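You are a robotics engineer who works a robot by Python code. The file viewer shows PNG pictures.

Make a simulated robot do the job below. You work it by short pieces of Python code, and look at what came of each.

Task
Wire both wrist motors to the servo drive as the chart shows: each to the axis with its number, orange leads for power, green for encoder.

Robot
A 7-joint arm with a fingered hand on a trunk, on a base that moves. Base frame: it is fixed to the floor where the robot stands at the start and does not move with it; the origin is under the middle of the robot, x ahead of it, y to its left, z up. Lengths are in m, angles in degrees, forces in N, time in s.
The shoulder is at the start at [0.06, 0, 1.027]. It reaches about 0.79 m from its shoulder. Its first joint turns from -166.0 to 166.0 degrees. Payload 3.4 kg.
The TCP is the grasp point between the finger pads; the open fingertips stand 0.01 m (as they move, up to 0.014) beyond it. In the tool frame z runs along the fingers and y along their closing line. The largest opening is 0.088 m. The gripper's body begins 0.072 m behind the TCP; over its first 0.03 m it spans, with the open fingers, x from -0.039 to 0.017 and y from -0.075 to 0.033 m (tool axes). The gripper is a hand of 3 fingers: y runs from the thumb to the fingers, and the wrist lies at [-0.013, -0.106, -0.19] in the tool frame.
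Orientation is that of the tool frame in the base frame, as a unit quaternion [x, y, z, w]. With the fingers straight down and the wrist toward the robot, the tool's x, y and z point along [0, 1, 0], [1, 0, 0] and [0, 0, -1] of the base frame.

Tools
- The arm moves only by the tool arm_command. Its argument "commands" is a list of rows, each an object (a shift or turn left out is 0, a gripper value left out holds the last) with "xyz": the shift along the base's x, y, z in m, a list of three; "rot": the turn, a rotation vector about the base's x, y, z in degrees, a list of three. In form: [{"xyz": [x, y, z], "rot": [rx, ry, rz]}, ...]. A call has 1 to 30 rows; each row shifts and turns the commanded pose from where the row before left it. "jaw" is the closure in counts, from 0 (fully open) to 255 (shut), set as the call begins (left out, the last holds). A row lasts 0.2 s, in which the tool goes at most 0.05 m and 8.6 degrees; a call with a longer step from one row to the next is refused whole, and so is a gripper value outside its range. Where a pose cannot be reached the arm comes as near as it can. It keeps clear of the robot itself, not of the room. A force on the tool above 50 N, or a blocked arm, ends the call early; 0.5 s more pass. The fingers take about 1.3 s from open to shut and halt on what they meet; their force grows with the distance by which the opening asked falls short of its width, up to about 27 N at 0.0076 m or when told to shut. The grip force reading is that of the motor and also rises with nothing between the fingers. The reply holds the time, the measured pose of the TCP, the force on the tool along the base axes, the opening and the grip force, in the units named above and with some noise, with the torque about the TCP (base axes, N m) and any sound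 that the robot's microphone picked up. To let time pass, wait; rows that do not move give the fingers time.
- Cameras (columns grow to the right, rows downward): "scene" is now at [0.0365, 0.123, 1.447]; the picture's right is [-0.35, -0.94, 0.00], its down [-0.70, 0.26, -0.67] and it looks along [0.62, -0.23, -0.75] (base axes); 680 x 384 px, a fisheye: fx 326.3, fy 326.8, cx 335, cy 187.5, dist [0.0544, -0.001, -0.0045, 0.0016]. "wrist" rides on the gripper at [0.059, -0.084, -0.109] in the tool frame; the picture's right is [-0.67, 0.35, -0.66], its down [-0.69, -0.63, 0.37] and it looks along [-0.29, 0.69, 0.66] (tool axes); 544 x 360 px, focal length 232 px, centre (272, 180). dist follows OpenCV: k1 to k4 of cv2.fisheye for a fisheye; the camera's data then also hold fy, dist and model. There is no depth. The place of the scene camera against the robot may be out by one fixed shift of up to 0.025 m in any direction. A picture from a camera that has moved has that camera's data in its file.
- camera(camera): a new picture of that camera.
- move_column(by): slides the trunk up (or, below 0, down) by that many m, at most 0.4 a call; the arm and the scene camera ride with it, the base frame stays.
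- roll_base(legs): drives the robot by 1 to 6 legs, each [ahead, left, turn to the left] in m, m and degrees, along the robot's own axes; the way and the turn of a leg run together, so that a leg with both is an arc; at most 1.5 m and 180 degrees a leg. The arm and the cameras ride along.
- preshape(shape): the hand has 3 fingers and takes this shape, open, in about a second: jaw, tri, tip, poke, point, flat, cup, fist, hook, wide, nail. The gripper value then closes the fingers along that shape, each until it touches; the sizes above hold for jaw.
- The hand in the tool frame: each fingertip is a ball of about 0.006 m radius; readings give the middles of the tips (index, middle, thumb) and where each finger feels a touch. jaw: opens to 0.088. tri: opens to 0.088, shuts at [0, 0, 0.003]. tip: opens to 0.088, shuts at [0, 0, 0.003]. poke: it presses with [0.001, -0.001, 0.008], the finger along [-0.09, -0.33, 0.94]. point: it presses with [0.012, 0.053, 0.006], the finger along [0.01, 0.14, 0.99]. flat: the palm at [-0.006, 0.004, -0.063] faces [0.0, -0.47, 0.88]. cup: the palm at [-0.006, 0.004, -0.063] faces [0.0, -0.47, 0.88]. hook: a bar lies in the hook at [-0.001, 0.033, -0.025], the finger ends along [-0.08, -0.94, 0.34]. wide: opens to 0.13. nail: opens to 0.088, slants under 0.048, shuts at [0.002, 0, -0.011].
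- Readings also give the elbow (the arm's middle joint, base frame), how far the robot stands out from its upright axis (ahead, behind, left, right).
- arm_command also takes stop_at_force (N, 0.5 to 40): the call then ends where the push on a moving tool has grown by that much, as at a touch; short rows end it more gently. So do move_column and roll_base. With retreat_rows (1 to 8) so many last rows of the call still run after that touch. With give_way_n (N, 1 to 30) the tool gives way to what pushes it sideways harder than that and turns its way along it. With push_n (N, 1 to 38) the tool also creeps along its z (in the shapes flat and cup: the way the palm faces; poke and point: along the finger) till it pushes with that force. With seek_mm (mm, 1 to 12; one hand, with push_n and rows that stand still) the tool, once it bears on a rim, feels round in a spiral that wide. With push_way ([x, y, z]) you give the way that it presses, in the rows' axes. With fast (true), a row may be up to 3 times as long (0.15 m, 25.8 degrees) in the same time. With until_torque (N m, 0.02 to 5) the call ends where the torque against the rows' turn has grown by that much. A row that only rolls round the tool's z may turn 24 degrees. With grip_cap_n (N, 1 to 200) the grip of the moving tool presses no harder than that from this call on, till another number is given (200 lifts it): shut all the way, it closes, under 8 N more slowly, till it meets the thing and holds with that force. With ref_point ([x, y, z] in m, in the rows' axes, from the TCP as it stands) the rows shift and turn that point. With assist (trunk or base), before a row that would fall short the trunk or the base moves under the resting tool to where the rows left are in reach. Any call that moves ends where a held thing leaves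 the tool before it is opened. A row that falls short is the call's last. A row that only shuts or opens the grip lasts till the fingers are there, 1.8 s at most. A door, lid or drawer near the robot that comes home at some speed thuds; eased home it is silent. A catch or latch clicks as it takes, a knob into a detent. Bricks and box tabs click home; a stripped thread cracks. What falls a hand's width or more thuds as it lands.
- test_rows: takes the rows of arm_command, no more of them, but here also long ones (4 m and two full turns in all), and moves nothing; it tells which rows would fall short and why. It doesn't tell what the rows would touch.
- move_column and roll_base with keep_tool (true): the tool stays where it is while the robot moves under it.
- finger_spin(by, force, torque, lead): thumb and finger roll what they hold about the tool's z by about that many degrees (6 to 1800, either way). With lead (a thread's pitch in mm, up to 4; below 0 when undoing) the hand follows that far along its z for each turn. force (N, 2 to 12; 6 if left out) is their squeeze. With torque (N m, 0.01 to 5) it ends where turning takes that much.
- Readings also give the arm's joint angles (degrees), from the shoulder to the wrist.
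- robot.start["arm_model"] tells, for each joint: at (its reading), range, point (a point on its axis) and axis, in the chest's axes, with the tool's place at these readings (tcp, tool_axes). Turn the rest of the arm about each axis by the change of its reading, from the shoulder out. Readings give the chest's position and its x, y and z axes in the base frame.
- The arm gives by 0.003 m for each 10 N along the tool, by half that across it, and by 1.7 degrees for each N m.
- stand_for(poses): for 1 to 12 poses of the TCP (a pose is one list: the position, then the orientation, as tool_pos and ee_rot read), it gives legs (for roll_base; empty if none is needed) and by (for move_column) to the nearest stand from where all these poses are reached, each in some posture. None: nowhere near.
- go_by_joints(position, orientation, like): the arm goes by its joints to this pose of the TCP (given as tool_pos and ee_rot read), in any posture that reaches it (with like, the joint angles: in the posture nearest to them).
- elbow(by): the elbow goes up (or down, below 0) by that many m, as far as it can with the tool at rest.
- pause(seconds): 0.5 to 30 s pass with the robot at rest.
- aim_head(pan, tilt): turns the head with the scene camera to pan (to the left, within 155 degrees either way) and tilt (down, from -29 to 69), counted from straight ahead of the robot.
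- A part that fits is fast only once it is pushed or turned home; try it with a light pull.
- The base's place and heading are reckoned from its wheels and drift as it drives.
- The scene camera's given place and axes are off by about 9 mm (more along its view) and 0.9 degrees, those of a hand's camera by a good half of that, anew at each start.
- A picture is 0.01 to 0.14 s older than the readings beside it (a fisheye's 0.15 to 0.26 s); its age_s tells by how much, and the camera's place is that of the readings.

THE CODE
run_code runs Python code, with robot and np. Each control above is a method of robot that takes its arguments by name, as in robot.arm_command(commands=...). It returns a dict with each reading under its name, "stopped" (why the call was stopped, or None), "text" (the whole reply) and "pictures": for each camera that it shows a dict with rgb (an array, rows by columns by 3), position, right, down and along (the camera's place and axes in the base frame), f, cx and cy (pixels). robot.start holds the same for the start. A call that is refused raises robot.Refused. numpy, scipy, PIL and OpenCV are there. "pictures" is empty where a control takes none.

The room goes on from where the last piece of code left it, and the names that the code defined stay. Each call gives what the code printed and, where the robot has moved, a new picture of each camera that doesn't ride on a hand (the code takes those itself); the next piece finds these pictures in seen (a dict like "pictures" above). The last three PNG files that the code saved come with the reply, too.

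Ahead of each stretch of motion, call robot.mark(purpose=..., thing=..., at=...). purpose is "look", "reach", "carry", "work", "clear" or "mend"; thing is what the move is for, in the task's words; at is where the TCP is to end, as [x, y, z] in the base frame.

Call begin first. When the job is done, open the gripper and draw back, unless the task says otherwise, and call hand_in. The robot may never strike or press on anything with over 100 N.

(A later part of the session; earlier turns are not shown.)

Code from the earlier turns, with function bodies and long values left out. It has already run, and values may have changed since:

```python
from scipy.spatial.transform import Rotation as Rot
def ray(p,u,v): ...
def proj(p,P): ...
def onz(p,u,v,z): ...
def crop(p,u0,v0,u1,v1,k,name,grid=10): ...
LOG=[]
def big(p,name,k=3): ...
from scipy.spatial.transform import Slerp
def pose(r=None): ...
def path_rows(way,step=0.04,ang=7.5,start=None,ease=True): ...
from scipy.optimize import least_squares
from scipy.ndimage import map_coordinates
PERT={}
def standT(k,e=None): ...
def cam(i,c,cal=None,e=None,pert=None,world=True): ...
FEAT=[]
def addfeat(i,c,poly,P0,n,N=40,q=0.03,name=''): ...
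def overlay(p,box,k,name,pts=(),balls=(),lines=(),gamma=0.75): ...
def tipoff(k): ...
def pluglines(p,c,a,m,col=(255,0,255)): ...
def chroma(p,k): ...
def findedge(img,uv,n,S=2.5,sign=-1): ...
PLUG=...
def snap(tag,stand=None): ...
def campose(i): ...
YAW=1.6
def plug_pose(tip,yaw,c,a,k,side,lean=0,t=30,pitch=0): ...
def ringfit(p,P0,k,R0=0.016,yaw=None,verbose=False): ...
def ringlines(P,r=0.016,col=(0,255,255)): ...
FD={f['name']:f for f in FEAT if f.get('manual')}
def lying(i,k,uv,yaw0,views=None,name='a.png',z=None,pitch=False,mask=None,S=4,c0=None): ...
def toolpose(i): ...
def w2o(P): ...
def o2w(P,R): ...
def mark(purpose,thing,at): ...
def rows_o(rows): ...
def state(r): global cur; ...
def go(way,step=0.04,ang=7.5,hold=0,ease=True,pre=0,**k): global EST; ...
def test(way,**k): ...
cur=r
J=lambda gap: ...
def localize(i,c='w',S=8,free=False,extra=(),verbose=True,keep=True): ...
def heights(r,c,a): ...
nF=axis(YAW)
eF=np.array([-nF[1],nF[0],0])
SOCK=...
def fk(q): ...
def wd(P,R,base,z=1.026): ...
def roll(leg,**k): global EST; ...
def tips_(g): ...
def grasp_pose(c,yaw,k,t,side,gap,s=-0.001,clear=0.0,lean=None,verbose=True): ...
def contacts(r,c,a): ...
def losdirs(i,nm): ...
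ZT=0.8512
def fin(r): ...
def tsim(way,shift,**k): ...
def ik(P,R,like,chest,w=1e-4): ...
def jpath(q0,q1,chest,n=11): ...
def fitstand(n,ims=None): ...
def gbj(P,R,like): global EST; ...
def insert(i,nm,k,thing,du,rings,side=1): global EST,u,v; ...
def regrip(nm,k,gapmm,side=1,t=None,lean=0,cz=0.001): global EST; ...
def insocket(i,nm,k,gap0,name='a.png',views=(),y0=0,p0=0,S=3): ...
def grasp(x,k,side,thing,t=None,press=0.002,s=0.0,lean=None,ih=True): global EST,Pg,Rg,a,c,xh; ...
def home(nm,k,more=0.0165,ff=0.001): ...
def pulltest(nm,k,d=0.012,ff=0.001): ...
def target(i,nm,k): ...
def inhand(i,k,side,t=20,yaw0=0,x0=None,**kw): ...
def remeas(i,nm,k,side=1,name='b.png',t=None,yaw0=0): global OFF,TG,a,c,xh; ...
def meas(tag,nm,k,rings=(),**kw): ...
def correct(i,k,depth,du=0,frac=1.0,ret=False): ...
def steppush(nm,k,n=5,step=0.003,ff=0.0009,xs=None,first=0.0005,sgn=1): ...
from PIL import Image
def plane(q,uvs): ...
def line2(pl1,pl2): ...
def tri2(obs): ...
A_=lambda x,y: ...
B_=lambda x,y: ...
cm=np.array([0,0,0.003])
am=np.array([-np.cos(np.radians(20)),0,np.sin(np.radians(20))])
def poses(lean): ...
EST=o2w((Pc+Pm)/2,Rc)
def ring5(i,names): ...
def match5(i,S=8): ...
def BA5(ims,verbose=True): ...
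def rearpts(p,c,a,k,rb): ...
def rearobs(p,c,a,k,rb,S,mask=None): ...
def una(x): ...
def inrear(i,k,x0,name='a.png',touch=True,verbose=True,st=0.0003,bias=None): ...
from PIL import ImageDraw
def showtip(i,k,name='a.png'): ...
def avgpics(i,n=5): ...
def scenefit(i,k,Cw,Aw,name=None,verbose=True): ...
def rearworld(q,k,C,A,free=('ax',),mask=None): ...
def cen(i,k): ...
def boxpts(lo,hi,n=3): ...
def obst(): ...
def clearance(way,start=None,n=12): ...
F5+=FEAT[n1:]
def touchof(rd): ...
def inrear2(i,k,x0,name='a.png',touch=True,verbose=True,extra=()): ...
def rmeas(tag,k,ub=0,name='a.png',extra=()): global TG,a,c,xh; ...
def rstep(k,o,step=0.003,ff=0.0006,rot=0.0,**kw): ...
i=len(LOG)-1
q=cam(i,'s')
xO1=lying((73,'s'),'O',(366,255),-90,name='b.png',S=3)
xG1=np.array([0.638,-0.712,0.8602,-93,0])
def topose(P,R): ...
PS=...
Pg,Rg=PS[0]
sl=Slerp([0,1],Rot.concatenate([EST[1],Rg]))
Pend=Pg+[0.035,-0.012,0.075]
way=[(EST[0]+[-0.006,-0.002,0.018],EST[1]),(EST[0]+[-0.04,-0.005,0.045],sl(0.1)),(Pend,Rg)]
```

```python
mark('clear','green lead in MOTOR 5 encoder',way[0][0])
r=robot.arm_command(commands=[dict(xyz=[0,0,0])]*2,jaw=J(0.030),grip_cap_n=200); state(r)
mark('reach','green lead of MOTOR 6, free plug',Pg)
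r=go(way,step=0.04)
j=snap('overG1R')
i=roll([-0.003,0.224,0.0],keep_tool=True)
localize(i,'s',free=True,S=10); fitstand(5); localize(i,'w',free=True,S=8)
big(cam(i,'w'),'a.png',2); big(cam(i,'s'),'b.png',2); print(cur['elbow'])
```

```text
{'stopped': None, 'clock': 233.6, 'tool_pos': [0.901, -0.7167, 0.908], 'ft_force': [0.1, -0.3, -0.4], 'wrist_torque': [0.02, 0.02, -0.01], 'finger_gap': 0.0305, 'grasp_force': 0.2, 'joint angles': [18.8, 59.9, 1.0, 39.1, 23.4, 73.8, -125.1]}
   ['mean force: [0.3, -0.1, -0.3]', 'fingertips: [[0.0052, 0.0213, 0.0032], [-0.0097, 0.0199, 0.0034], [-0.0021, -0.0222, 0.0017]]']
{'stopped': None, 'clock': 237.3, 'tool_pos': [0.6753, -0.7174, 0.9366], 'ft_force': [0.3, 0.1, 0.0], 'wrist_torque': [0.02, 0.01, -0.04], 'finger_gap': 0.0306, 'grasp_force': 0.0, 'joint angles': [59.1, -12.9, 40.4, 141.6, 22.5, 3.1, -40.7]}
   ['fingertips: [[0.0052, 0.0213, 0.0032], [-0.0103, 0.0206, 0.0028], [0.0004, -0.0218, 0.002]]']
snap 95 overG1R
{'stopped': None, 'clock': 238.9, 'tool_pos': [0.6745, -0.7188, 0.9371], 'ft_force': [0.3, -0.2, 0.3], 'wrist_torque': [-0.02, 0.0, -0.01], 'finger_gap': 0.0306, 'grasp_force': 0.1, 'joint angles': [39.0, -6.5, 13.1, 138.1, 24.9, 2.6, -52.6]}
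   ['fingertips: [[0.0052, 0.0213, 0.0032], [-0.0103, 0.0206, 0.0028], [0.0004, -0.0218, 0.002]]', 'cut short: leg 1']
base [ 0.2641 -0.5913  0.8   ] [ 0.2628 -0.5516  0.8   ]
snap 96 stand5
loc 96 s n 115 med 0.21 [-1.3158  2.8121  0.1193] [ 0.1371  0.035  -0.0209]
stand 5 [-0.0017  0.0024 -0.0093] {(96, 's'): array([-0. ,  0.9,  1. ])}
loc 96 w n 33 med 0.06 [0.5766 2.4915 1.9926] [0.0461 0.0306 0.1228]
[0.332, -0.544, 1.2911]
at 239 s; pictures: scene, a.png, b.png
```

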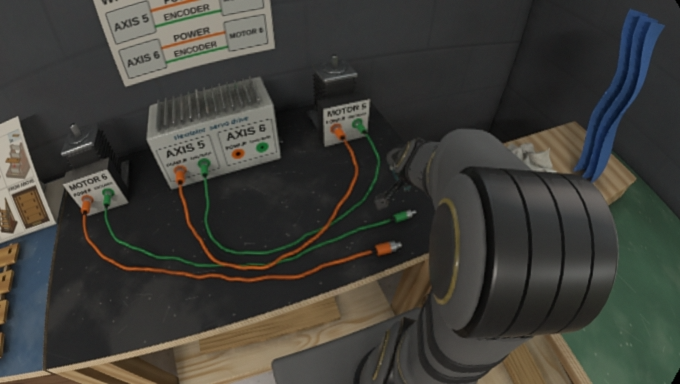

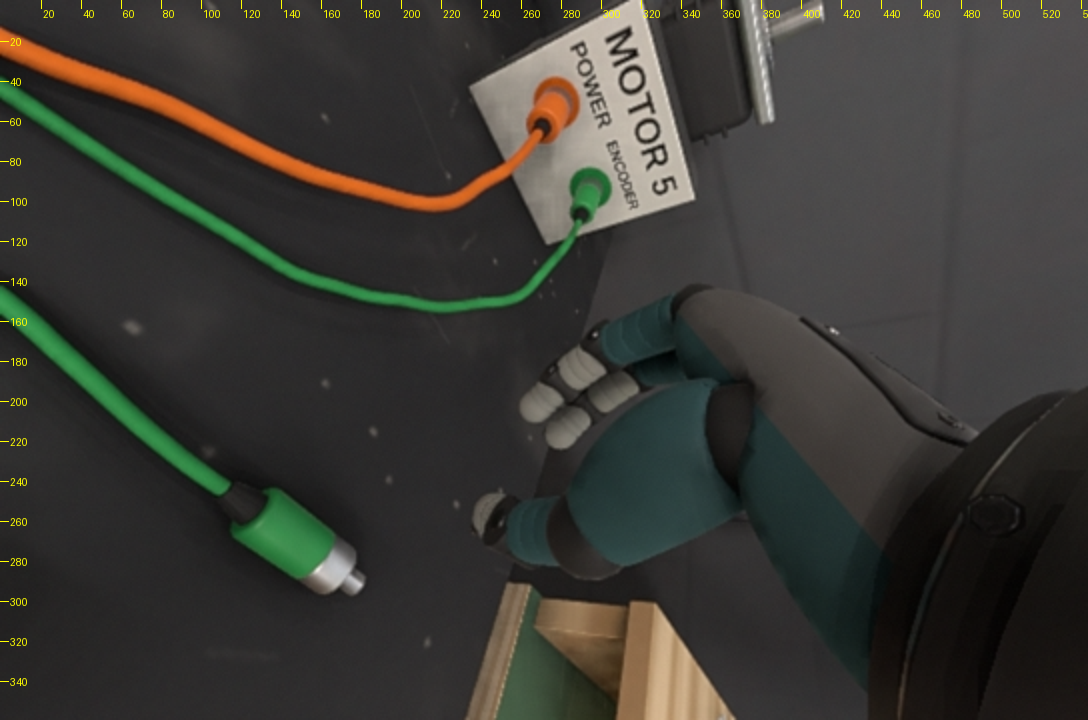

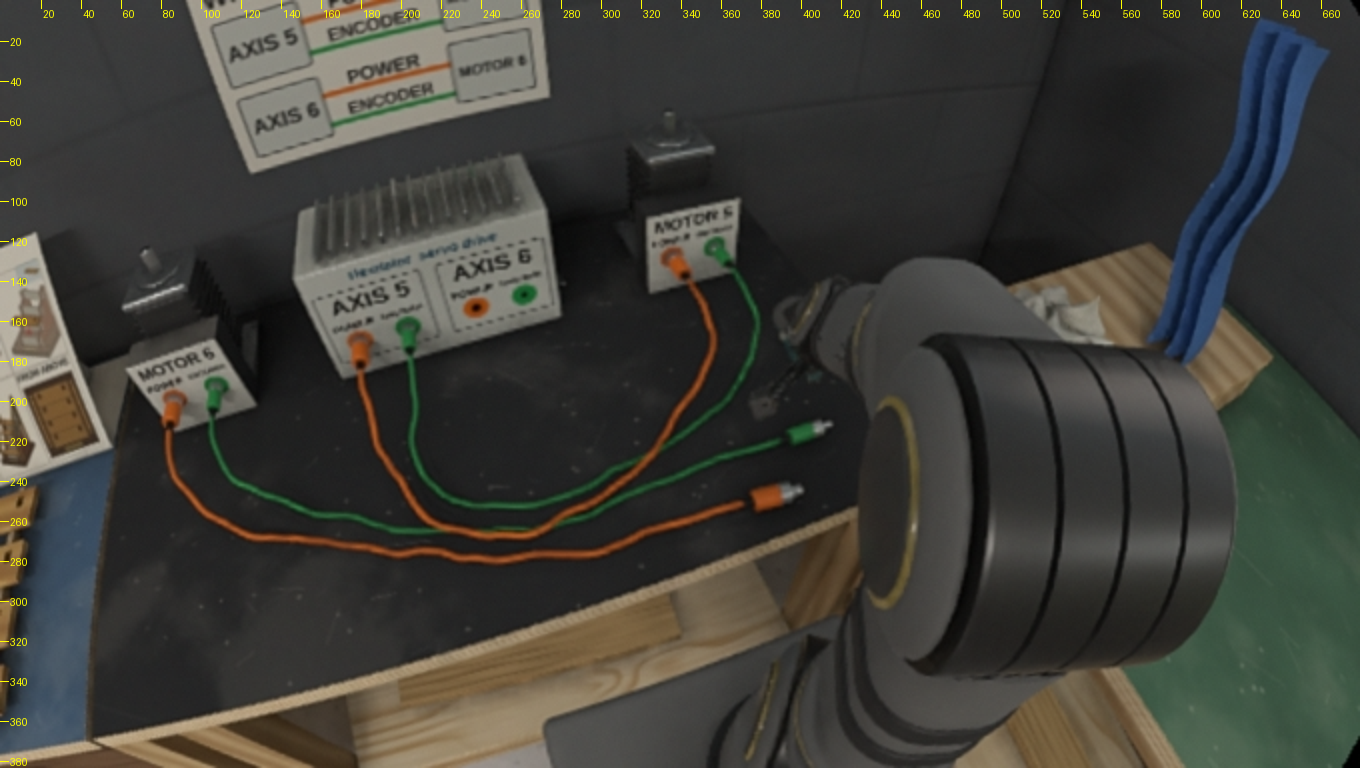

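```python
print(cur['text'])
PERT.pop((96,'w'),None); PERT[(96,'w')]=np.zeros(6); localize(96,'w'); 
xG1=lying(96,'G',(141,266),-93,name='a.png',views=[(96,'s')]); print(toolpose(96)[0],EST[0])
Pg,Rg,ln=grasp_pose(xG1[:3],xG1[3],'G',20,-1,0.0305,s=0.002); test([(Pg+[0,0,0.03],Rg),(Pg,Rg)])
q=cam(96,'w'); L=[]
for nm,k in (('m5pow','O'),('m5enc','G')): L+=pluglines(q,SOCK[nm]-nF*(tipoff(k)-0.0125),nF,PLUG[k])
overlay(q,(240,25,330,125),9,'b.png',lines=L)
```

```text
clock: 238.9
tool_pos: [0.6745, -0.7188, 0.9371]
ee_rot: [0.714, 0.676, -0.097, 0.151]
ft_force: [0.3, -0.2, 0.3]
wrist_torque: [-0.02, 0.0, -0.01]
finger_gap: 0.0306
grasp_force: 0.1
shape: jaw
fingertips: [[0.0052, 0.0213, 0.0032], [-0.0103, 0.0206, 0.0028], [0.0004, -0.0218, 0.002]]
joint angles: [39.0, -6.5, 13.1, 138.1, 24.9, 2.6, -52.6]
elbow: [0.332, -0.544, 1.2911]
trunk travel left (down, up): [-0.503, 0.087]
robot x, y, heading: [0.2628, -0.5516, 0.8]
stands out: [0.461, 0.275, 0.281, 0.281]
chest position: [0.2609, -0.5524, 1.0299]
chest axes: [[0.9999, 0.0152, 0.0006], [-0.0152, 0.9999, -0.0003], [-0.0006, 0.0003, 1.0]]
head pan, tilt: [-20.2, 48.3]
cut short: leg 1
loc 96 w n 33 med 0.08 [0.6802 1.6802 1.036 ] [-0.1483  0.0264  0.0579]
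n 118 rms 0.64 sd [0.0001 0.0003 0.0004 0.2132 0.2648]
lying G [  0.637   -0.7092   0.86   -89.5471   0.0484]
[ 0.6723 -0.7208  0.9384] [ 0.6732 -0.7212  0.9378]
lean 4.9 tip heights [ 8.6261 13.584   7.4   ] P [ 0.6373 -0.7096  0.8627]
4 would fall short: row 3 (row 3: joint 4 at its end (1 is at the shoulder); short by 0.028 m and 1.0 degrees; the last pose is in reach with the trunk moved by -0.1 m; with assist the robot looks for a place from which the rows are in reach)
at 239 s; pictures: scene, a.png, b.png
```

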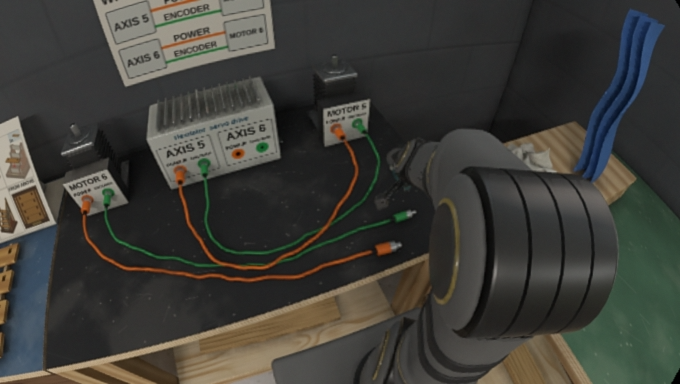

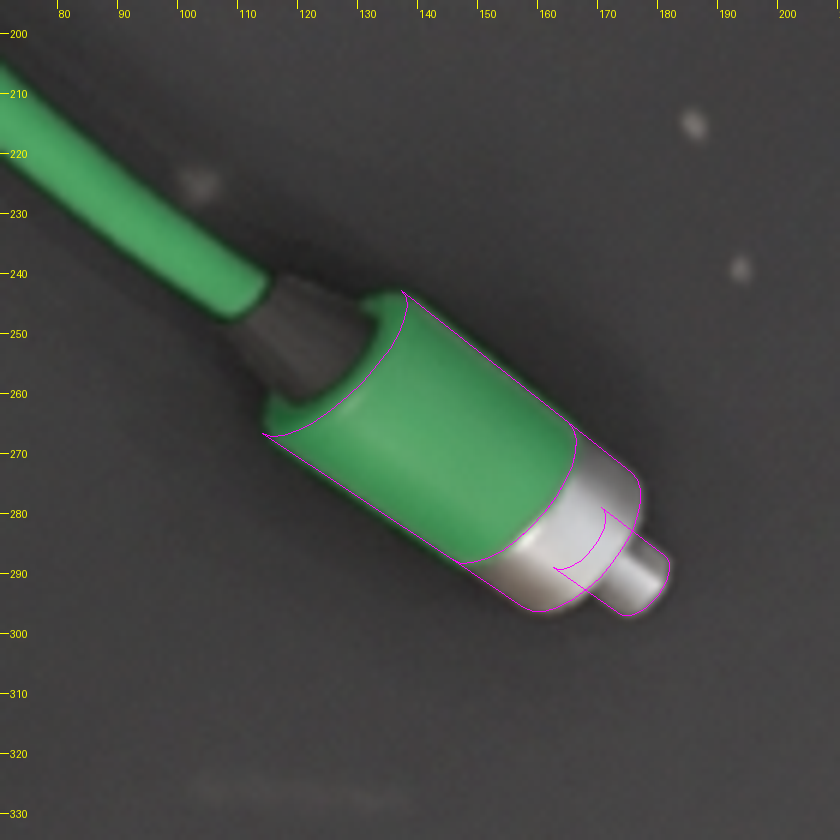

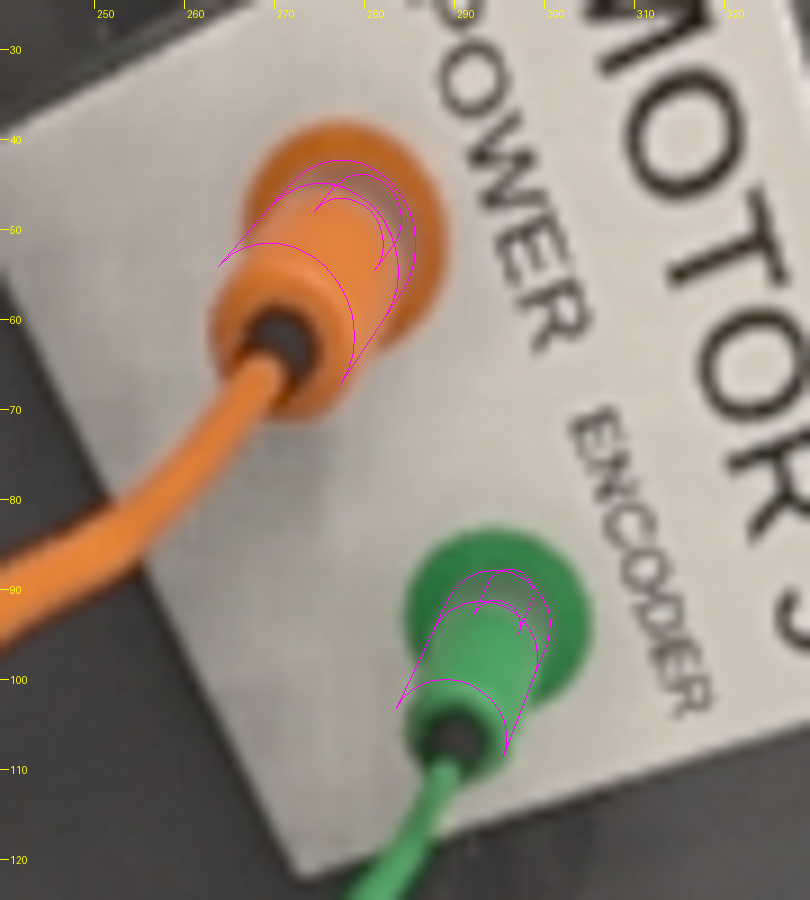

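```python
i=roll([-0.002,0.184,0.0],keep_tool=True)
n_=LOG[i]['stand']; localize(i,'s',free=True,S=10); fitstand(n_); PERT[(i,'w')]=np.zeros(6); localize(i,'w',S=8); fitstand(n_)
print(cur['elbow'],toolpose(i)[0],EST[0])
```

```text
{'stopped': None, 'clock': 243.3, 'tool_pos': [0.6759, -0.7171, 0.936], 'ft_force': [0.0, 0.2, -0.6], 'wrist_torque': [0.03, -0.01, 0.01], 'finger_gap': 0.0306, 'grasp_force': 0.0, 'joint angles': [20.9, 20.2, -34.6, 109.7, 75.5, 28.8, -113.9]}
   ['fingertips: [[0.0052, 0.0213, 0.0032], [-0.0103, 0.0206, 0.0028], [0.0004, -0.0218, 0.002]]']
base [ 0.2628 -0.5516  0.8   ] [ 0.2607 -0.3681  1.    ]
snap 97 stand6
loc 97 s n 156 med 0.14 [0.7903 0.3384 1.5536] [0.0634 0.0334 0.0227]
stand 6 [ 0.0005  0.0015 -0.01  ] {(97, 's'): array([0. , 0.8, 0.9])}
loc 97 w n 33 med 0.12 [ 0.4816 -0.1787  0.5809] [0.0075 0.023  0.0176]
stand 6 [ 0.0018  0.0006 -0.0094] {(97, 's'): array([-0.3,  1.6, -0. ]), (97, 'w'): array([ 0.2, -0. ,  0.2])}
[0.4194, -0.4214, 1.2662] [ 0.673  -0.7201  0.9376] [ 0.6718 -0.7183  0.9367]
at 243 s; pictures: scene
```

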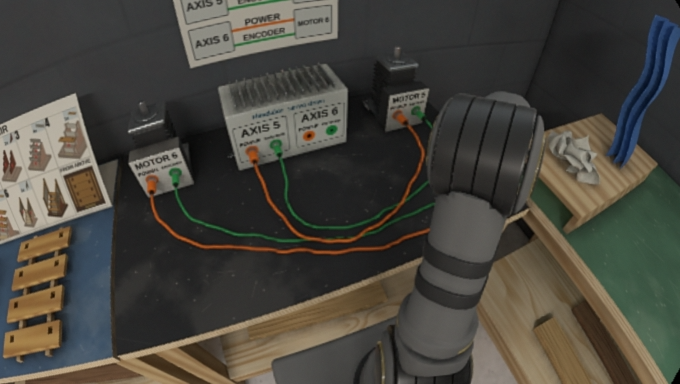

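```python
Pc,Rc=campose(97); Pm,Rm=pose(); EST=o2w((Pc+Pm)/2,Rc); print(EST[0],toolpose(97)[0])
xG1=lying(97,'G',None,-89.5,c0=xG1[:3],name=None,views=[(96,'w')])
Pg,Rg,ln=grasp_pose(xG1[:3],xG1[3],'G',20,-1,0.0305,s=0.002)
def carryway(P0,R0,nm,k,c_,a_,lean,gap=0.007):
    Pn,Rn=plug_pose(SOCK[nm]-nF*gap,YAW,c_,a_,k,-1,lean=lean,t=20); sl=Slerp([0,1],Rot.concatenate([R0,Rn]))
    mid=(P0+Pn)/2+[-0.02,-0.02,0]; mid[2]=0.92
    return [(P0+[0.001,0.002,0.022],sl(0.02)),(mid,sl(0.6)),(Pn-nF*0.03+[0,-0.006,0.002],sl(0.97)),(Pn,Rn)]
cg=np.array([0.0005,-0.003,0.0025])
for lean in (-8,-14):
    w_=carryway(Pg,Rg,'a6enc','G',cg,am,lean); Rz_=Rot.from_euler('z',2.5,degrees=True)*w_[-1][1]
    print(wd(w_[-1][0]+nF*0.027,Rz_,(0.259,-0.37))); test([(Pg+[0,0,0.03],Rg),(Pg,Rg)]+w_+[(w_[-1][0]+nF*0.027,Rz_)],step=0.045)
print(SOCK, [ (nm,len(FD[nm]['obs'])) for nm in FD])
```

```text
[ 0.6736 -0.7201  0.9367] [ 0.673  -0.7201  0.9376]
n 122 rms 0.51 sd [0.0001 0.0003 0.0004 0.1565 0.2457]
lying G [  0.6369  -0.7091   0.8604 -89.477   -0.029 ]
lean 4.9 tip heights [ 8.6261 13.584   7.4   ] P [ 0.6373 -0.7094  0.8627]
0.5663836019837619
17 every row is in reach
0.5597754914688987
17 every row is in reach
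{'m6pow': array([0.9038, 0.005 , 0.9061]), 'm6enc': array([ 0.9055, -0.0568,  0.9061]), 'a5pow': array([ 0.911 , -0.2541,  0.9061]), 'a5enc': array([ 0.9128, -0.3162,  0.9061]), 'a6pow': array([ 0.9152, -0.4042,  0.9061]), 'a6enc': array([ 0.9169, -0.4656,  0.9061]), 'm5pow': array([ 0.9244, -0.6633,  0.906 ]), 'm5enc': array([ 0.9262, -0.7253,  0.906 ])} [('m6pow', 11), ('m6enc', 9), ('TL', 4), ('BL', 4), ('chartBL', 4), ('G2tip', 4), ('O2tip', 4), ('a5pow', 15), ('a5enc', 5), ('a6pow', 15), ('a6enc', 8)]
at 243 s; pictures: scene
```

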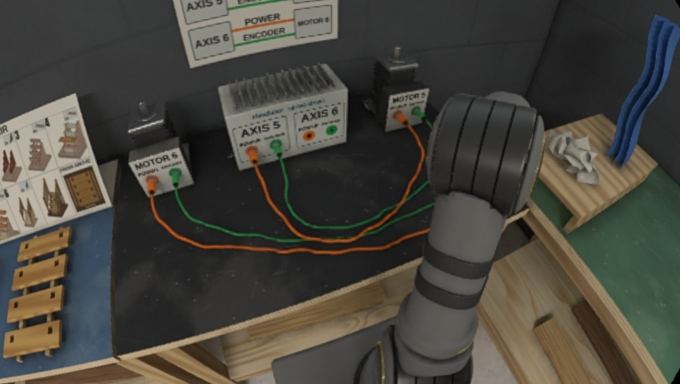

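```python
mark('reach','green lead of MOTOR 6, free plug',Pg)
r=go([(Pg+[0.004,-0.001,0.04],Rg),(Pg+[0,0,0.02],Rg)],step=0.022)
i=snap('preG1R'); localize(i); xG2=lying(i,'G',None,xG1[3],c0=xG1[:3],name='b.png',mask=lambda p,uv,kind:uv[1]>238)
dd=toolpose(i)[0]-EST[0]; print(dd); xG2=(xG2+xG1)/2; xG2[:2]-=dd[:2]*0.7
assert np.abs(xG2[:2]-xG1[:2]).max()<0.003
i=grasp(xG2,'G',-1,'green lead of MOTOR 6, free plug',press=0.002+0.7*dd[2],s=0.002,ih=False)
c,a,xh=inrear2(i,'G',np.array([0.0,-0.002,0.003,20,0])); heights(cur,c,a); contacts(cur,c,a)
P,R=toolpose(i); print('world c',P+R.apply(c),R.apply(a),np.degrees(np.arctan2(*R.apply(a)[1::-1])))
```

```text
{'stopped': None, 'clock': 245.0, 'tool_pos': [0.6382, -0.7058, 0.8833], 'ft_force': [0.0, 0.2, -0.9], 'wrist_torque': [0.0, 0.0, 0.0], 'finger_gap': 0.0306, 'grasp_force': 0.0, 'joint angles': [27.7, 22.1, -31.1, 118.5, 92.8, 32.1, -139.1]}
   ['fingertips: [[0.0052, 0.0213, 0.0032], [-0.0103, 0.0206, 0.0028], [0.0004, -0.0218, 0.002]]']
snap 98 preG1R
loc 98 w n 33 med 0.09 [-0.064  -0.0671 -0.1551] [ 0.0093  0.0029 -0.0037]
n 18 rms 0.29 sd [0.0004 0.0004 0.0004 0.9392 0.2998]
lying G [  0.6377  -0.7114   0.8602 -89.4806   0.0007]
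[-0.0002 -0.0007  0.0013]
lean 4.9 tip heights [ 8.6345 13.5925  7.4   ] P [ 0.6378 -0.71    0.8627]
{'stopped': None, 'clock': 246.6, 'tool_pos': [0.6401, -0.7068, 0.8605], 'ft_force': [-0.8, -0.4, 4.3], 'wrist_torque': [-0.02, 0.07, -0.05], 'finger_gap': 0.0307, 'grasp_force': 0.0, 'joint angles': [28.8, 25.8, -29.8, 118.7, 99.8, 32.9, -145.6]}
   ['fingertips: [[0.0052, 0.0213, 0.0032], [-0.0103, 0.0206, 0.0028], [-0.0014, -0.021, 0.0024]]', 'touch: [-, -, [0.0017, -0.0242, 0.0101]]']
{'stopped': None, 'clock': 248.4, 'tool_pos': [0.6394, -0.7067, 0.8614], 'ft_force': [-1.6, 0.2, 4.4], 'wrist_torque': [-0.05, 0.08, -0.04], 'finger_gap': 0.0124, 'grasp_force': 12.0, 'joint angles': [28.7, 25.9, -29.8, 118.6, 99.8, 32.8, -145.7]}
   ['mean force: [-1.27, 0.49, 4.2]', 'fingertips: [[0.0053, 0.0085, 0.0029], [-0.0096, 0.0087, 0.0036], [-0.002, -0.0154, 0.0015]]', 'touch: [[0.0054, 0.006, 0.0024], [-0.0089, 0.0058, 0.0042], [-0.001, -0.0138, 0.0045]]']
snap 99 grip
tool [ 0.6373 -0.7099  0.8615] planned [ 0.6378 -0.71    0.8627]
n 38 rms 0.62 x [ 0.0003 -0.0036  0.0011 19.7872 -2.6443  0.0051 -0.438 ] tip [-35.7  -5.4  14.1]
tips above axis (mm) [-3.3  1.   0.4] along [-4.6  9.6  2.9]
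contacts above axis (mm) [-2.9  0.2 -2.7] along [-4.8  9.3  2.9] side [  9.4   9.9 -10.1]
world c [ 0.6338 -0.71    0.8601] [-0.0402 -0.9992  0.0021] -92.30314966454785
at 248 s; pictures: scene, b.png, a.png
```

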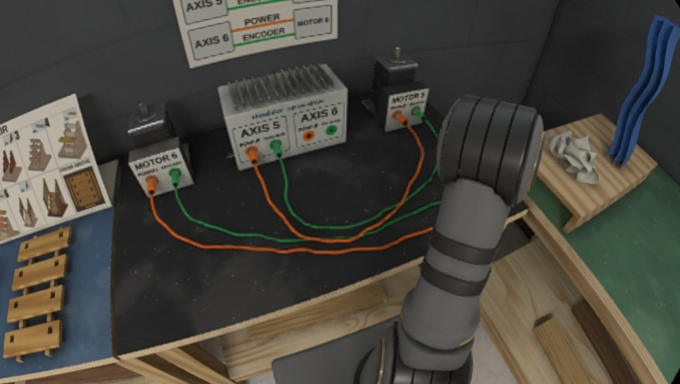

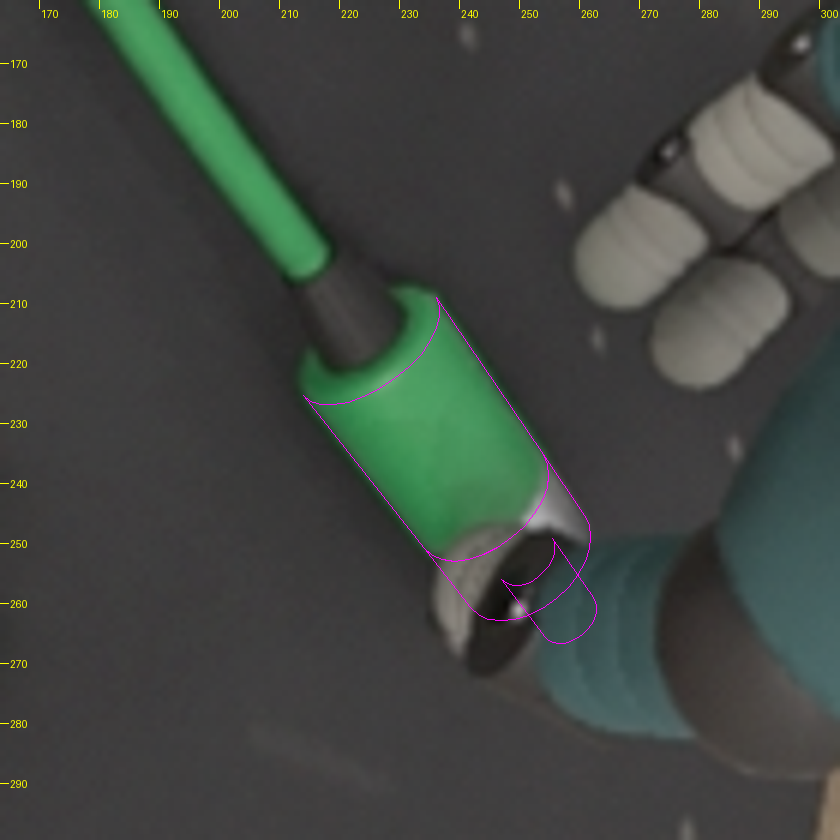

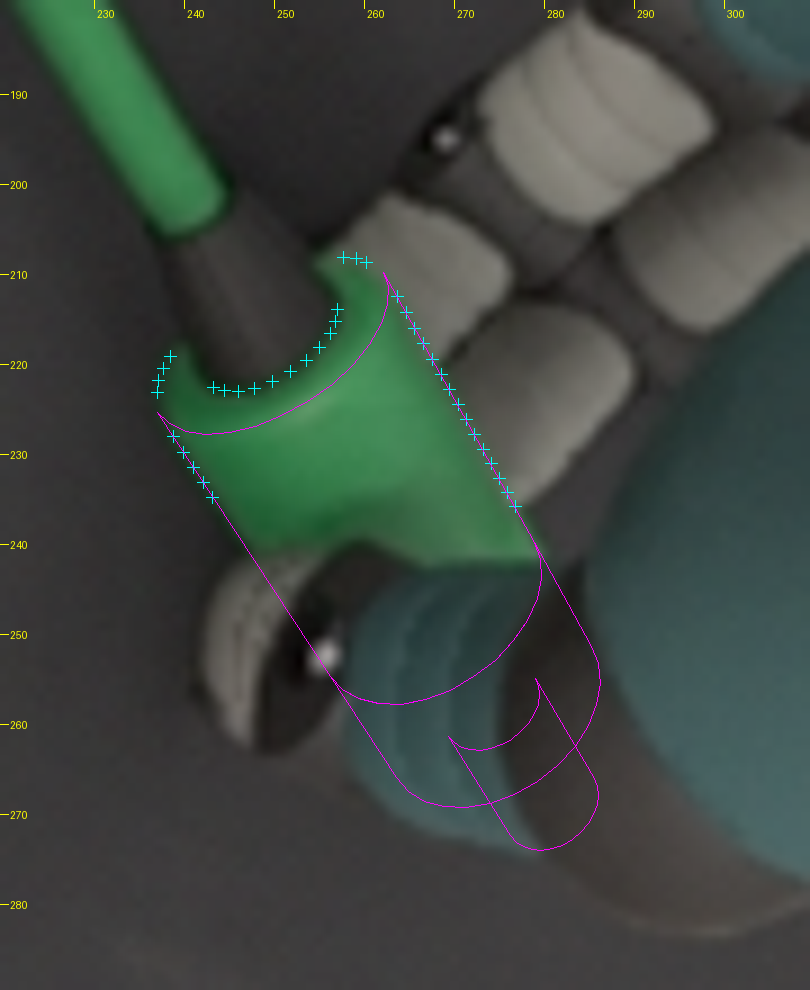

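```python
NM='a6enc'
way=carryway(EST[0],EST[1],NM,'G',c,a,-13,gap=0.008); way[0]=(way[0][0]+[0,0,0.004],way[0][1])
rows=rows_o(path_rows(way,0.032,6.5,start=EST)); t_=robot.test_rows(commands=rows)['text']; print(len(rows),t_[:200]); assert 'every row' in t_
mark('carry','green lead to AXIS 6 encoder',way[-1][0])
r=go(way,step=0.032,ang=6.5,hold=1,jaw=255,grip_cap_n=12)
def showtip(i,k,name='a.png'):
    P,R=toolpose(i); q=cam(i,'w'); tip=P+R.apply(c+a*tipoff(k)); d=tip-TG; u,v=losdirs(i,NM); aw=R.apply(a)
    print('depth,left,up',(np.array([d@nF,d@eF,d[2]])*1000).round(2),'u,v',(np.array([d@u,d@v])*1000).round(2),'yaw,pitch',np.round([np.degrees(np.arctan2(aw[1],aw[0]))-YAW,np.degrees(np.arcsin(aw[2]))],1),'u',u.round(2))
    if name: overlay(q,(220,190,330,360),6,name,lines=pluglines(q,P+R.apply(c),aw,PLUG[k])+ringlines(SOCK['a6pow'],0.0156)+ringlines(SOCK['a6enc'],0.0156)+ringlines(TG,PLUG[k]['rp']))
i=rmeas('nearA6E','G'); print(cur.get('touch')); heights(cur,c,a); localize(i); big(cam(i,'w'),'b.png',2)
```

```text
17 every row is in reach
fingertips at the last pose, as now bent (base frame): [[0.866, -0.45, 0.9], [0.879, -0.448, 0.904], [0.874, -0.473, 0.908]]
{'stopped': None, 'clock': 252.4, 'tool_pos': [0.87, -0.4587, 0.9067], 'ft_force': [0.1, -0.6, -0.6], 'wrist_torque': [-0.02, -0.01, 0.01], 'finger_gap': 0.0124, 'grasp_force': 8.7, 'joint angles': [9.2, 52.6, -18.0, 55.1, 45.7, 74.4, -135.6]}
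   ['fingertips: [[0.0052, 0.0104, 0.0029], [-0.01, 0.009, 0.0031], [-0.002, -0.0154, 0.0015]]', 'touch: [[0.0045, 0.006, 0.0023], [-0.0093, 0.0055, 0.0044], [-0.0021, -0.0117, 0.0025]]']
snap 100 nearA6E
n 36 rms 0.42 x [-0.0005 -0.0028  0.0024 18.6937 -4.0381  0.0052 -0.2653] tip [-36.8  -5.5  14.7]
depth,left,up [-7.09 -1.06  0.87] u,v [1.28 0.48] yaw,pitch [-0.9  1.7] u [ 0.01 -0.5   0.87]
[[0.0045, 0.006, 0.0023], [-0.0093, 0.0055, 0.0044], [-0.0021, -0.0117, 0.0025]]
tips above axis (mm) [-2.3  2.4  1.4] along [-6.2  8.3  2. ]
loc 100 w n 43 med 0.23 [-0.6877 -0.8597 -1.1304] [-0.087  -0.0144 -0.038 ]
at 253 s; pictures: scene, a.png, b.png
```

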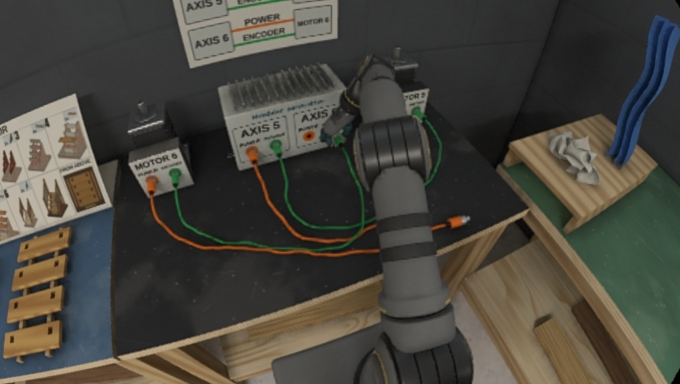

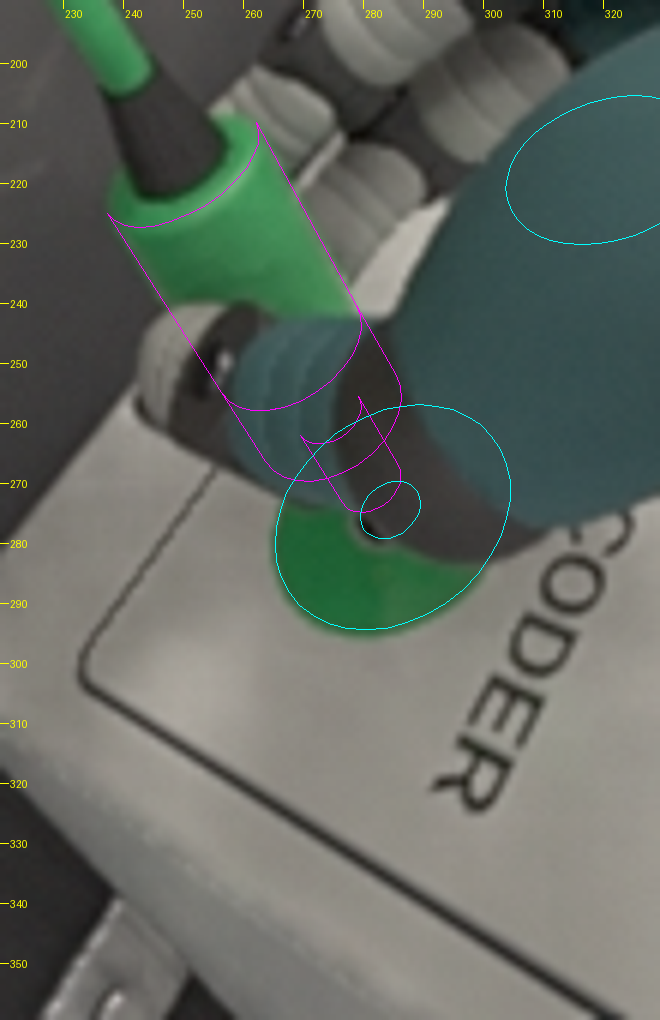

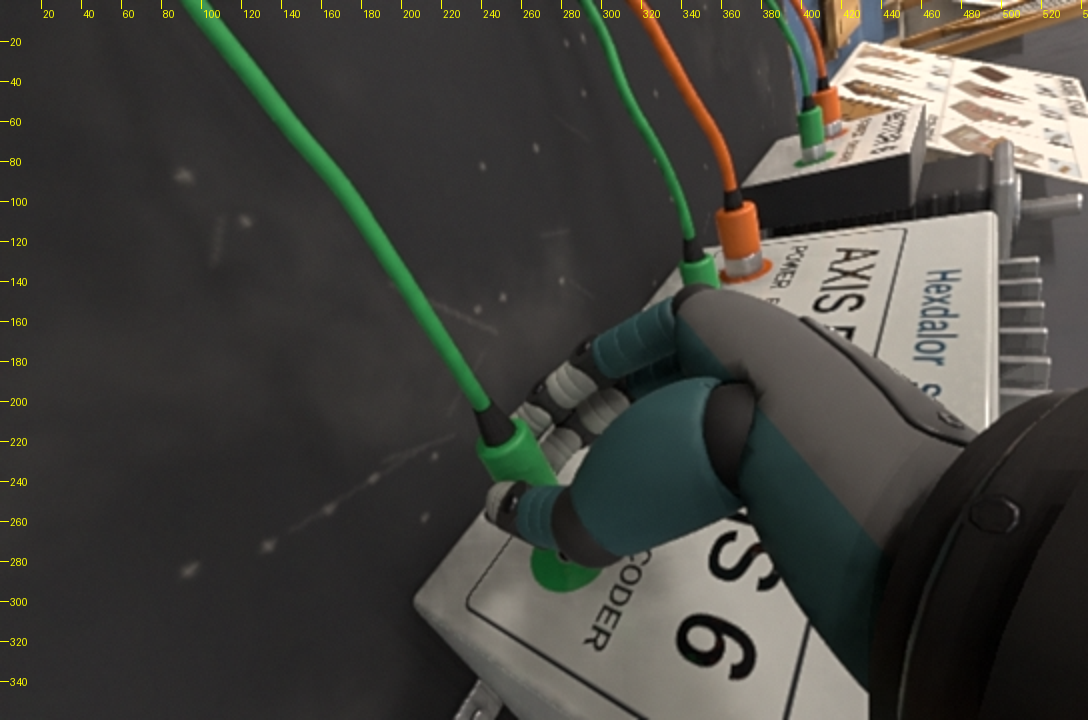

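```python
def arcfit(i,nm,R0,fit='c',th=None,verbose=True):
    p=cam(i,'w'); k='O' if 'pow' in nm else 'G'; ch=chroma(p,k); I=p['rgb'].astype(float); x=np.array([0,0,R0]); th=np.radians(np.arange(0,360,4.)); P0=SOCK[nm]
    pts=lambda x:P0+(x[0]+x[2]*np.cos(th))[:,None]*eF+(x[1]+x[2]*np.sin(th))[:,None]*np.array([0,0,1.])
    uc=proj(p,P0)[0]; u0,v0=np.maximum(uc-50,0).astype(int); ch=ch[v0:v0+100,u0:u0+100]
    for S in (3,2,1.5):
        uv=proj(p,pts(x)); tg=np.roll(uv,-1,0)-np.roll(uv,1,0); nn=np.c_[tg[:,1],-tg[:,0]]; nn/=np.linalg.norm(nn,axis=1,keepdims=True); nn*=np.sign(((uv-uv.mean(0))*nn).sum(1))[:,None]
        sm=lambda U,M:map_coordinates(M,U.T[::-1],order=1)
        o_=uv+nn*3; lum=I.mean(2); ok=(sm(o_,lum)>0.55*np.percentile(sm(o_,lum),90))&(np.abs(sm(o_-[u0,v0],ch))<25)&(sm(uv-nn*2.5-[u0,v0],ch)>18); ok&=np.roll(ok,1)&np.roll(ok,-1)
        e=np.array([findedge(ch,u-[u0,v0],m,S) if o else (0,0) for u,m,o in zip(uv,nn,ok)]); ok&=e[:,1]>5; tar=uv+e[:,:1]*nn
        w=np.array([0,0,1e5]) if fit=='c' else np.array([1e5,1e5,0])
        f=least_squares(lambda x:np.r_[(((proj(p,pts(x))-tar)*nn).sum(1))[ok],(x-[0,0,R0])*w],x,loss='cauchy',f_scale=0.4,x_scale=1e-3); x=f.x
    if verbose: print(i,nm,'left,up,R mm',(x*1000).round(2),'n',ok.sum(),'rms',np.sqrt(np.mean(f.fun**2)).round(2))
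    return P0+x[0]*eF+np.array([0,0,x[1]])
for j in (74,75): arcfit(j,'m5pow',0.0156,'r'); arcfit(j,'m5pow',0.0156)
for j in (86,87,88): arcfit(j,'m5enc',0.0156,'r'); arcfit(j,'m5enc',0.0157)
arcfit(100,'a6enc',0.0156,'r'); Cn=arcfit(100,'a6enc',0.0157)
for j in (74,86,87):
    for nm in ('a6pow','a6enc'): print(j,nm,((ringfit(cam(j,'w'),SOCK[nm],'O' if 'pow' in nm else 'G',R0=0.0156)[1]-SOCK[nm])*1000).round(1))
q=cam(100,'w'); Fs=[f for f in FEAT if (100,'w') in f['obs']]
im=Image.fromarray(q['rgb']).resize((1088,720),Image.BICUBIC); d=ImageDraw.Draw(im)
for f in Fs:
    p_=proj(q,f['P'])[0]; o_=f['obs'][(100,'w')]; d.ellipse([2*p_[0]-1,2*p_[1]-1,2*p_[0]+3,2*p_[1]+3],fill=(255,255,0)); d.line([tuple(2*p_+1),tuple(2*p_+1+40*(o_-p_))],fill=(255,0,0))
im.save('a.png')
```

```text
74 m5pow left,up,R mm [ 0.   -0.   15.91] n 32 rms 0.16
74 m5pow left,up,R mm [-0.33 -0.13 15.6 ] n 32 rms 0.16
75 m5pow left,up,R mm [ 0.   -0.   15.98] n 24 rms 0.07
75 m5pow left,up,R mm [-0.4  -0.13 15.6 ] n 24 rms 0.09
86 m5enc left,up,R mm [ 0.    0.   15.77] n 35 rms 0.16
86 m5enc left,up,R mm [-0.05  0.2  15.7 ] n 35 rms 0.09
87 m5enc left,up,R mm [-0.    0.   15.75] n 30 rms 0.12
87 m5enc left,up,R mm [-0.06  0.04 15.7 ] n 30 rms 0.11
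88 m5enc left,up,R mm [ 0.   -0.   15.78] n 24 rms 0.13
88 m5enc left,up,R mm [-0.09  0.01 15.7 ] n 24 rms 0.13
100 a6enc left,up,R mm [-0.    0.   16.21] n 36 rms 0.3
100 a6enc left,up,R mm [-0.6   0.33 15.7 ] n 37 rms 0.11
74 a6pow [ 0.  -0.2  0.2]
74 a6enc [ 0.  -1.6  0.3]
86 a6pow [ 0.  -0.2  0.2]
86 a6enc [ 0.  -1.2  0.5]
87 a6pow [ 0.  -0.1  0.1]
87 a6enc [ 0.  -1.3  0.6]
at 253 s; pictures: a.png
```

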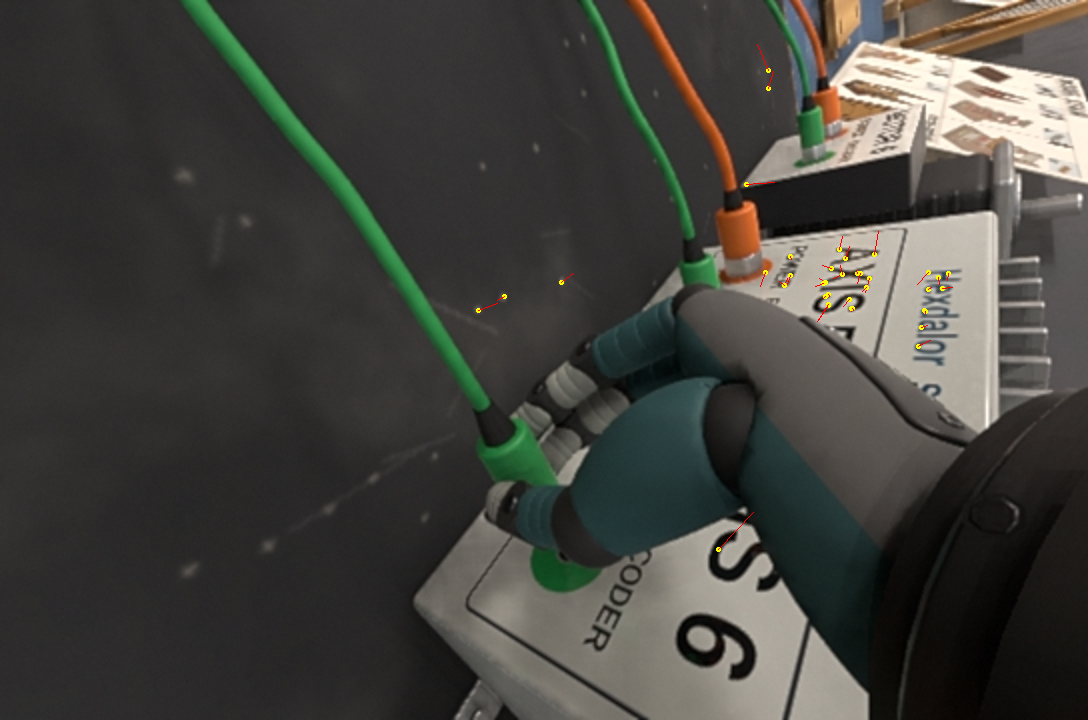

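```python
SOCK['a6pow']=SOCK['a6pow']-eF*0.00015+[0,0,0.0001]; SOCK['a6enc']=SOCK['a6pow']-eF*0.062
RAPP={'G':0.01575,'O':0.0159}
def locarc(i,nm,k,verbose=False):
    localize(i,verbose=False,S=6)
    uv=proj(cam(i,'w'),arcfit(i,nm,RAPP[k],verbose=verbose))[0]; localize(i,extra=[(SOCK[nm],uv)]*6,verbose=verbose,S=3)
    o,d=ray(cam(i,'w'),*uv); return o+d*((SOCK[nm]-o)@d)
TG=locarc(100,NM,'G',True); print('ring shift',((TG-SOCK[NM])*1000).round(2))
n1=len(FEAT); F5old=F5
addfeat(100,'w',[(215,300),(240,280),(262,300),(300,295),(325,280),(392,268),(430,345),(320,356),(265,335)],SOCK['a6enc'],-nF,N=40,name='a6')
addfeat(100,'w',[(60,70),(130,70),(130,130),(225,215),(225,265),(150,300),(60,300)],np.array([0,0,ZT]),[0,0,1],N=8,q=0.15,name='bench6')
F5=FEAT[n1:]; print(len(F5))
def rmeas(tag,k,ub=0,name='a.png',extra=()):
    global c,a,xh,TG
    i=snap(tag) if isinstance(tag,str) else tag
    if isinstance(tag,str): match5(i,S=6)
    localize(i,verbose=False); c,a,xh=inrear2(i,k,xh,name=None,extra=extra); TG=SOCK[NM]+DTG; showtip(i,k,name); return i
DTG=TG-SOCK[NM]; c,a,xh=inrear2(100,'G',xh,name=None); showtip(100,'G',None)
Pc_,Rc_=correct(100,'G',-0.0025,frac=0.7)
mark('work','green plug into AXIS 6 encoder',Pc_+nF*0.015)
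r=go([(Pc_-nF*0.002,Rc_),(Pc_,Rc_)],step=0.004,ease=False,hold=1)
i=rmeas('lined','G',extra=[LOG[100]['r']]); print(cur['touch']); arcfit(i,NM,RAPP['G']); print(DTG)
```

```text
100 a6enc left,up,R mm [ 0.18  0.23 15.75] n 37 rms 0.11
loc 100 w n 49 med 0.23 [-0.9386 -0.8745 -1.3059] [-0.0902  0.0047 -0.0215]
ring shift [0.02 0.04 0.05]
32
n 36 rms 0.43 x [-0.0005 -0.0028  0.0024 18.7662 -3.9292  0.0052 -0.2657] tip [-36.8  -5.4  14.7]
depth,left,up [-7.3  -0.53  0.63] u,v [0.81 0.15] yaw,pitch [-0.9  1.6] u [ 0.01 -0.5   0.87]
{'stopped': None, 'clock': 253.4, 'tool_pos': [0.8748, -0.4569, 0.9064], 'ft_force': [0.5, -0.8, -0.5], 'wrist_torque': [0.0, -0.03, 0.02], 'finger_gap': 0.0129, 'grasp_force': 8.6, 'joint angles': [9.5, 55.3, -18.1, 50.2, 45.0, 76.9, -133.5]}
   ['fingertips: [[0.0052, 0.0104, 0.0029], [-0.0084, 0.0092, 0.0027], [-0.002, -0.0154, 0.0015]]', 'touch: [[0.0054, 0.005, 0.0019], [-0.0094, 0.0054, 0.004], [-0.0024, -0.0119, 0.0036]]']
snap 101 lined
n 38 rms 0.59 x [-0.0002 -0.0029  0.0022 20.3312 -2.9729  0.0051 -0.2518] tip [-36.1  -4.9  15.5]
depth,left,up [-3.41  0.75 -1.11] u,v [-1.33 -0.12] yaw,pitch [ 0.2 -1.3] u [ 0.01 -0.49  0.87]
[[0.0054, 0.005, 0.0019], [-0.0094, 0.0054, 0.004], [-0.0024, -0.0119, 0.0036]]
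101 a6enc left,up,R mm [ 0.03  0.13 15.75] n 35 rms 0.16
[0. 0. 0.]
at 253 s; pictures: scene, a.png
```

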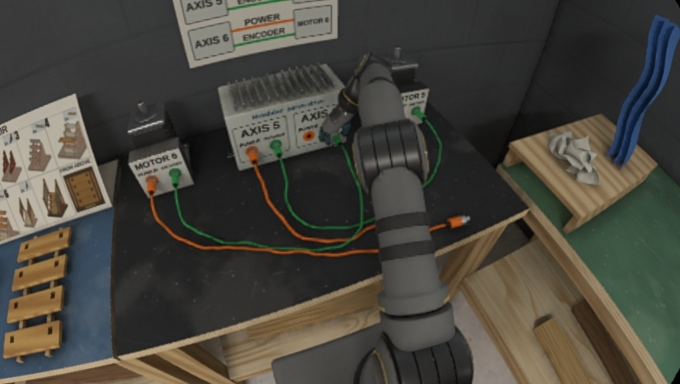

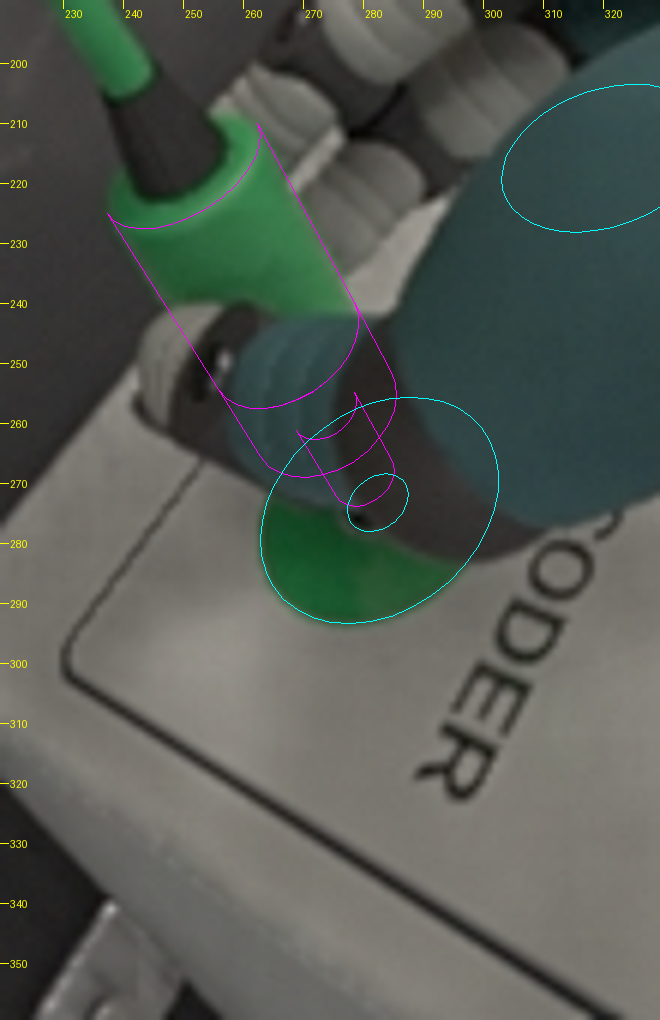

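```python
xs_=[inrear2(j,'G',xh,name=None,extra=[LOG[201-j]['r']])[2] for j in (100,101)]
xh=np.mean(xs_,0); c,a=una(xh); showtip(101,'G',None)
P,R=toolpose(101); d=P+R.apply(c+a*tipoff('G'))-TG; dep=d@nF; d-=nF*dep; P1=EST[0]-d
r=go([(P1+nF*0.0012,EST[1]),(P1+nF*(0.0033-dep),EST[1])],step=0.0022,ease=False,hold=2); print(np.round(fin(r),1))
i=rmeas('poke','G'); print(cur['touch']); o=cen(i,'G')
```

```text
n 37 rms 0.51 x [-0.0003 -0.0029  0.0021 19.043  -3.6962  0.0052 -0.3007] tip [-36.5  -5.4  14.6]
n 38 rms 0.6 x [-0.0002 -0.0029  0.0022 20.3754 -2.8754  0.0051 -0.2541] tip [-36.1  -4.9  15.5]
depth,left,up [-3.36  0.66 -0.61] u,v [-0.85 -0.28] yaw,pitch [-0.  -0.7] u [ 0.01 -0.49  0.87]
{'stopped': None, 'clock': 255.2, 'tool_pos': [0.8817, -0.4579, 0.9075], 'ft_force': [-1.6, 0.2, -0.3], 'wrist_torque': [-0.05, 0.01, 0.0], 'finger_gap': 0.0122, 'grasp_force': 10.4, 'joint angles': [10.2, 57.8, -17.9, 45.6, 45.0, 78.3, -132.0]}
   ['mean force: [-1.58, 0.27, -0.11]', 'fingertips: [[0.0057, 0.0104, 0.0031], [-0.0099, 0.0095, 0.0031], [-0.002, -0.0154, 0.0015]]', 'touch: [[0.0057, 0.0061, 0.0027], [-0.0095, 0.0059, 0.0044], [-0.0013, -0.0116, 0.003]]']
[ 1.6  0.3 -0.1]
snap 102 poke
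n 39 rms 0.54 x [ 0.0003 -0.0026  0.0026 18.836  -3.4857  0.0051 -0.2541] tip [-35.9  -4.9  15. ]
depth,left,up [ 2.87 -0.21 -0.2 ] u,v [-0.07  0.28] yaw,pitch [0.  0.3] u [ 0.01 -0.49  0.87]
[[0.0057, 0.0061, 0.0027], [-0.0095, 0.0059, 0.0044], [-0.0013, -0.0116, 0.003]]
   centre: depth,left,up [ 2.9 -0.2 -0.3] c [ 0.3 -2.6  2.6]
at 255 s; pictures: scene, a.png
```

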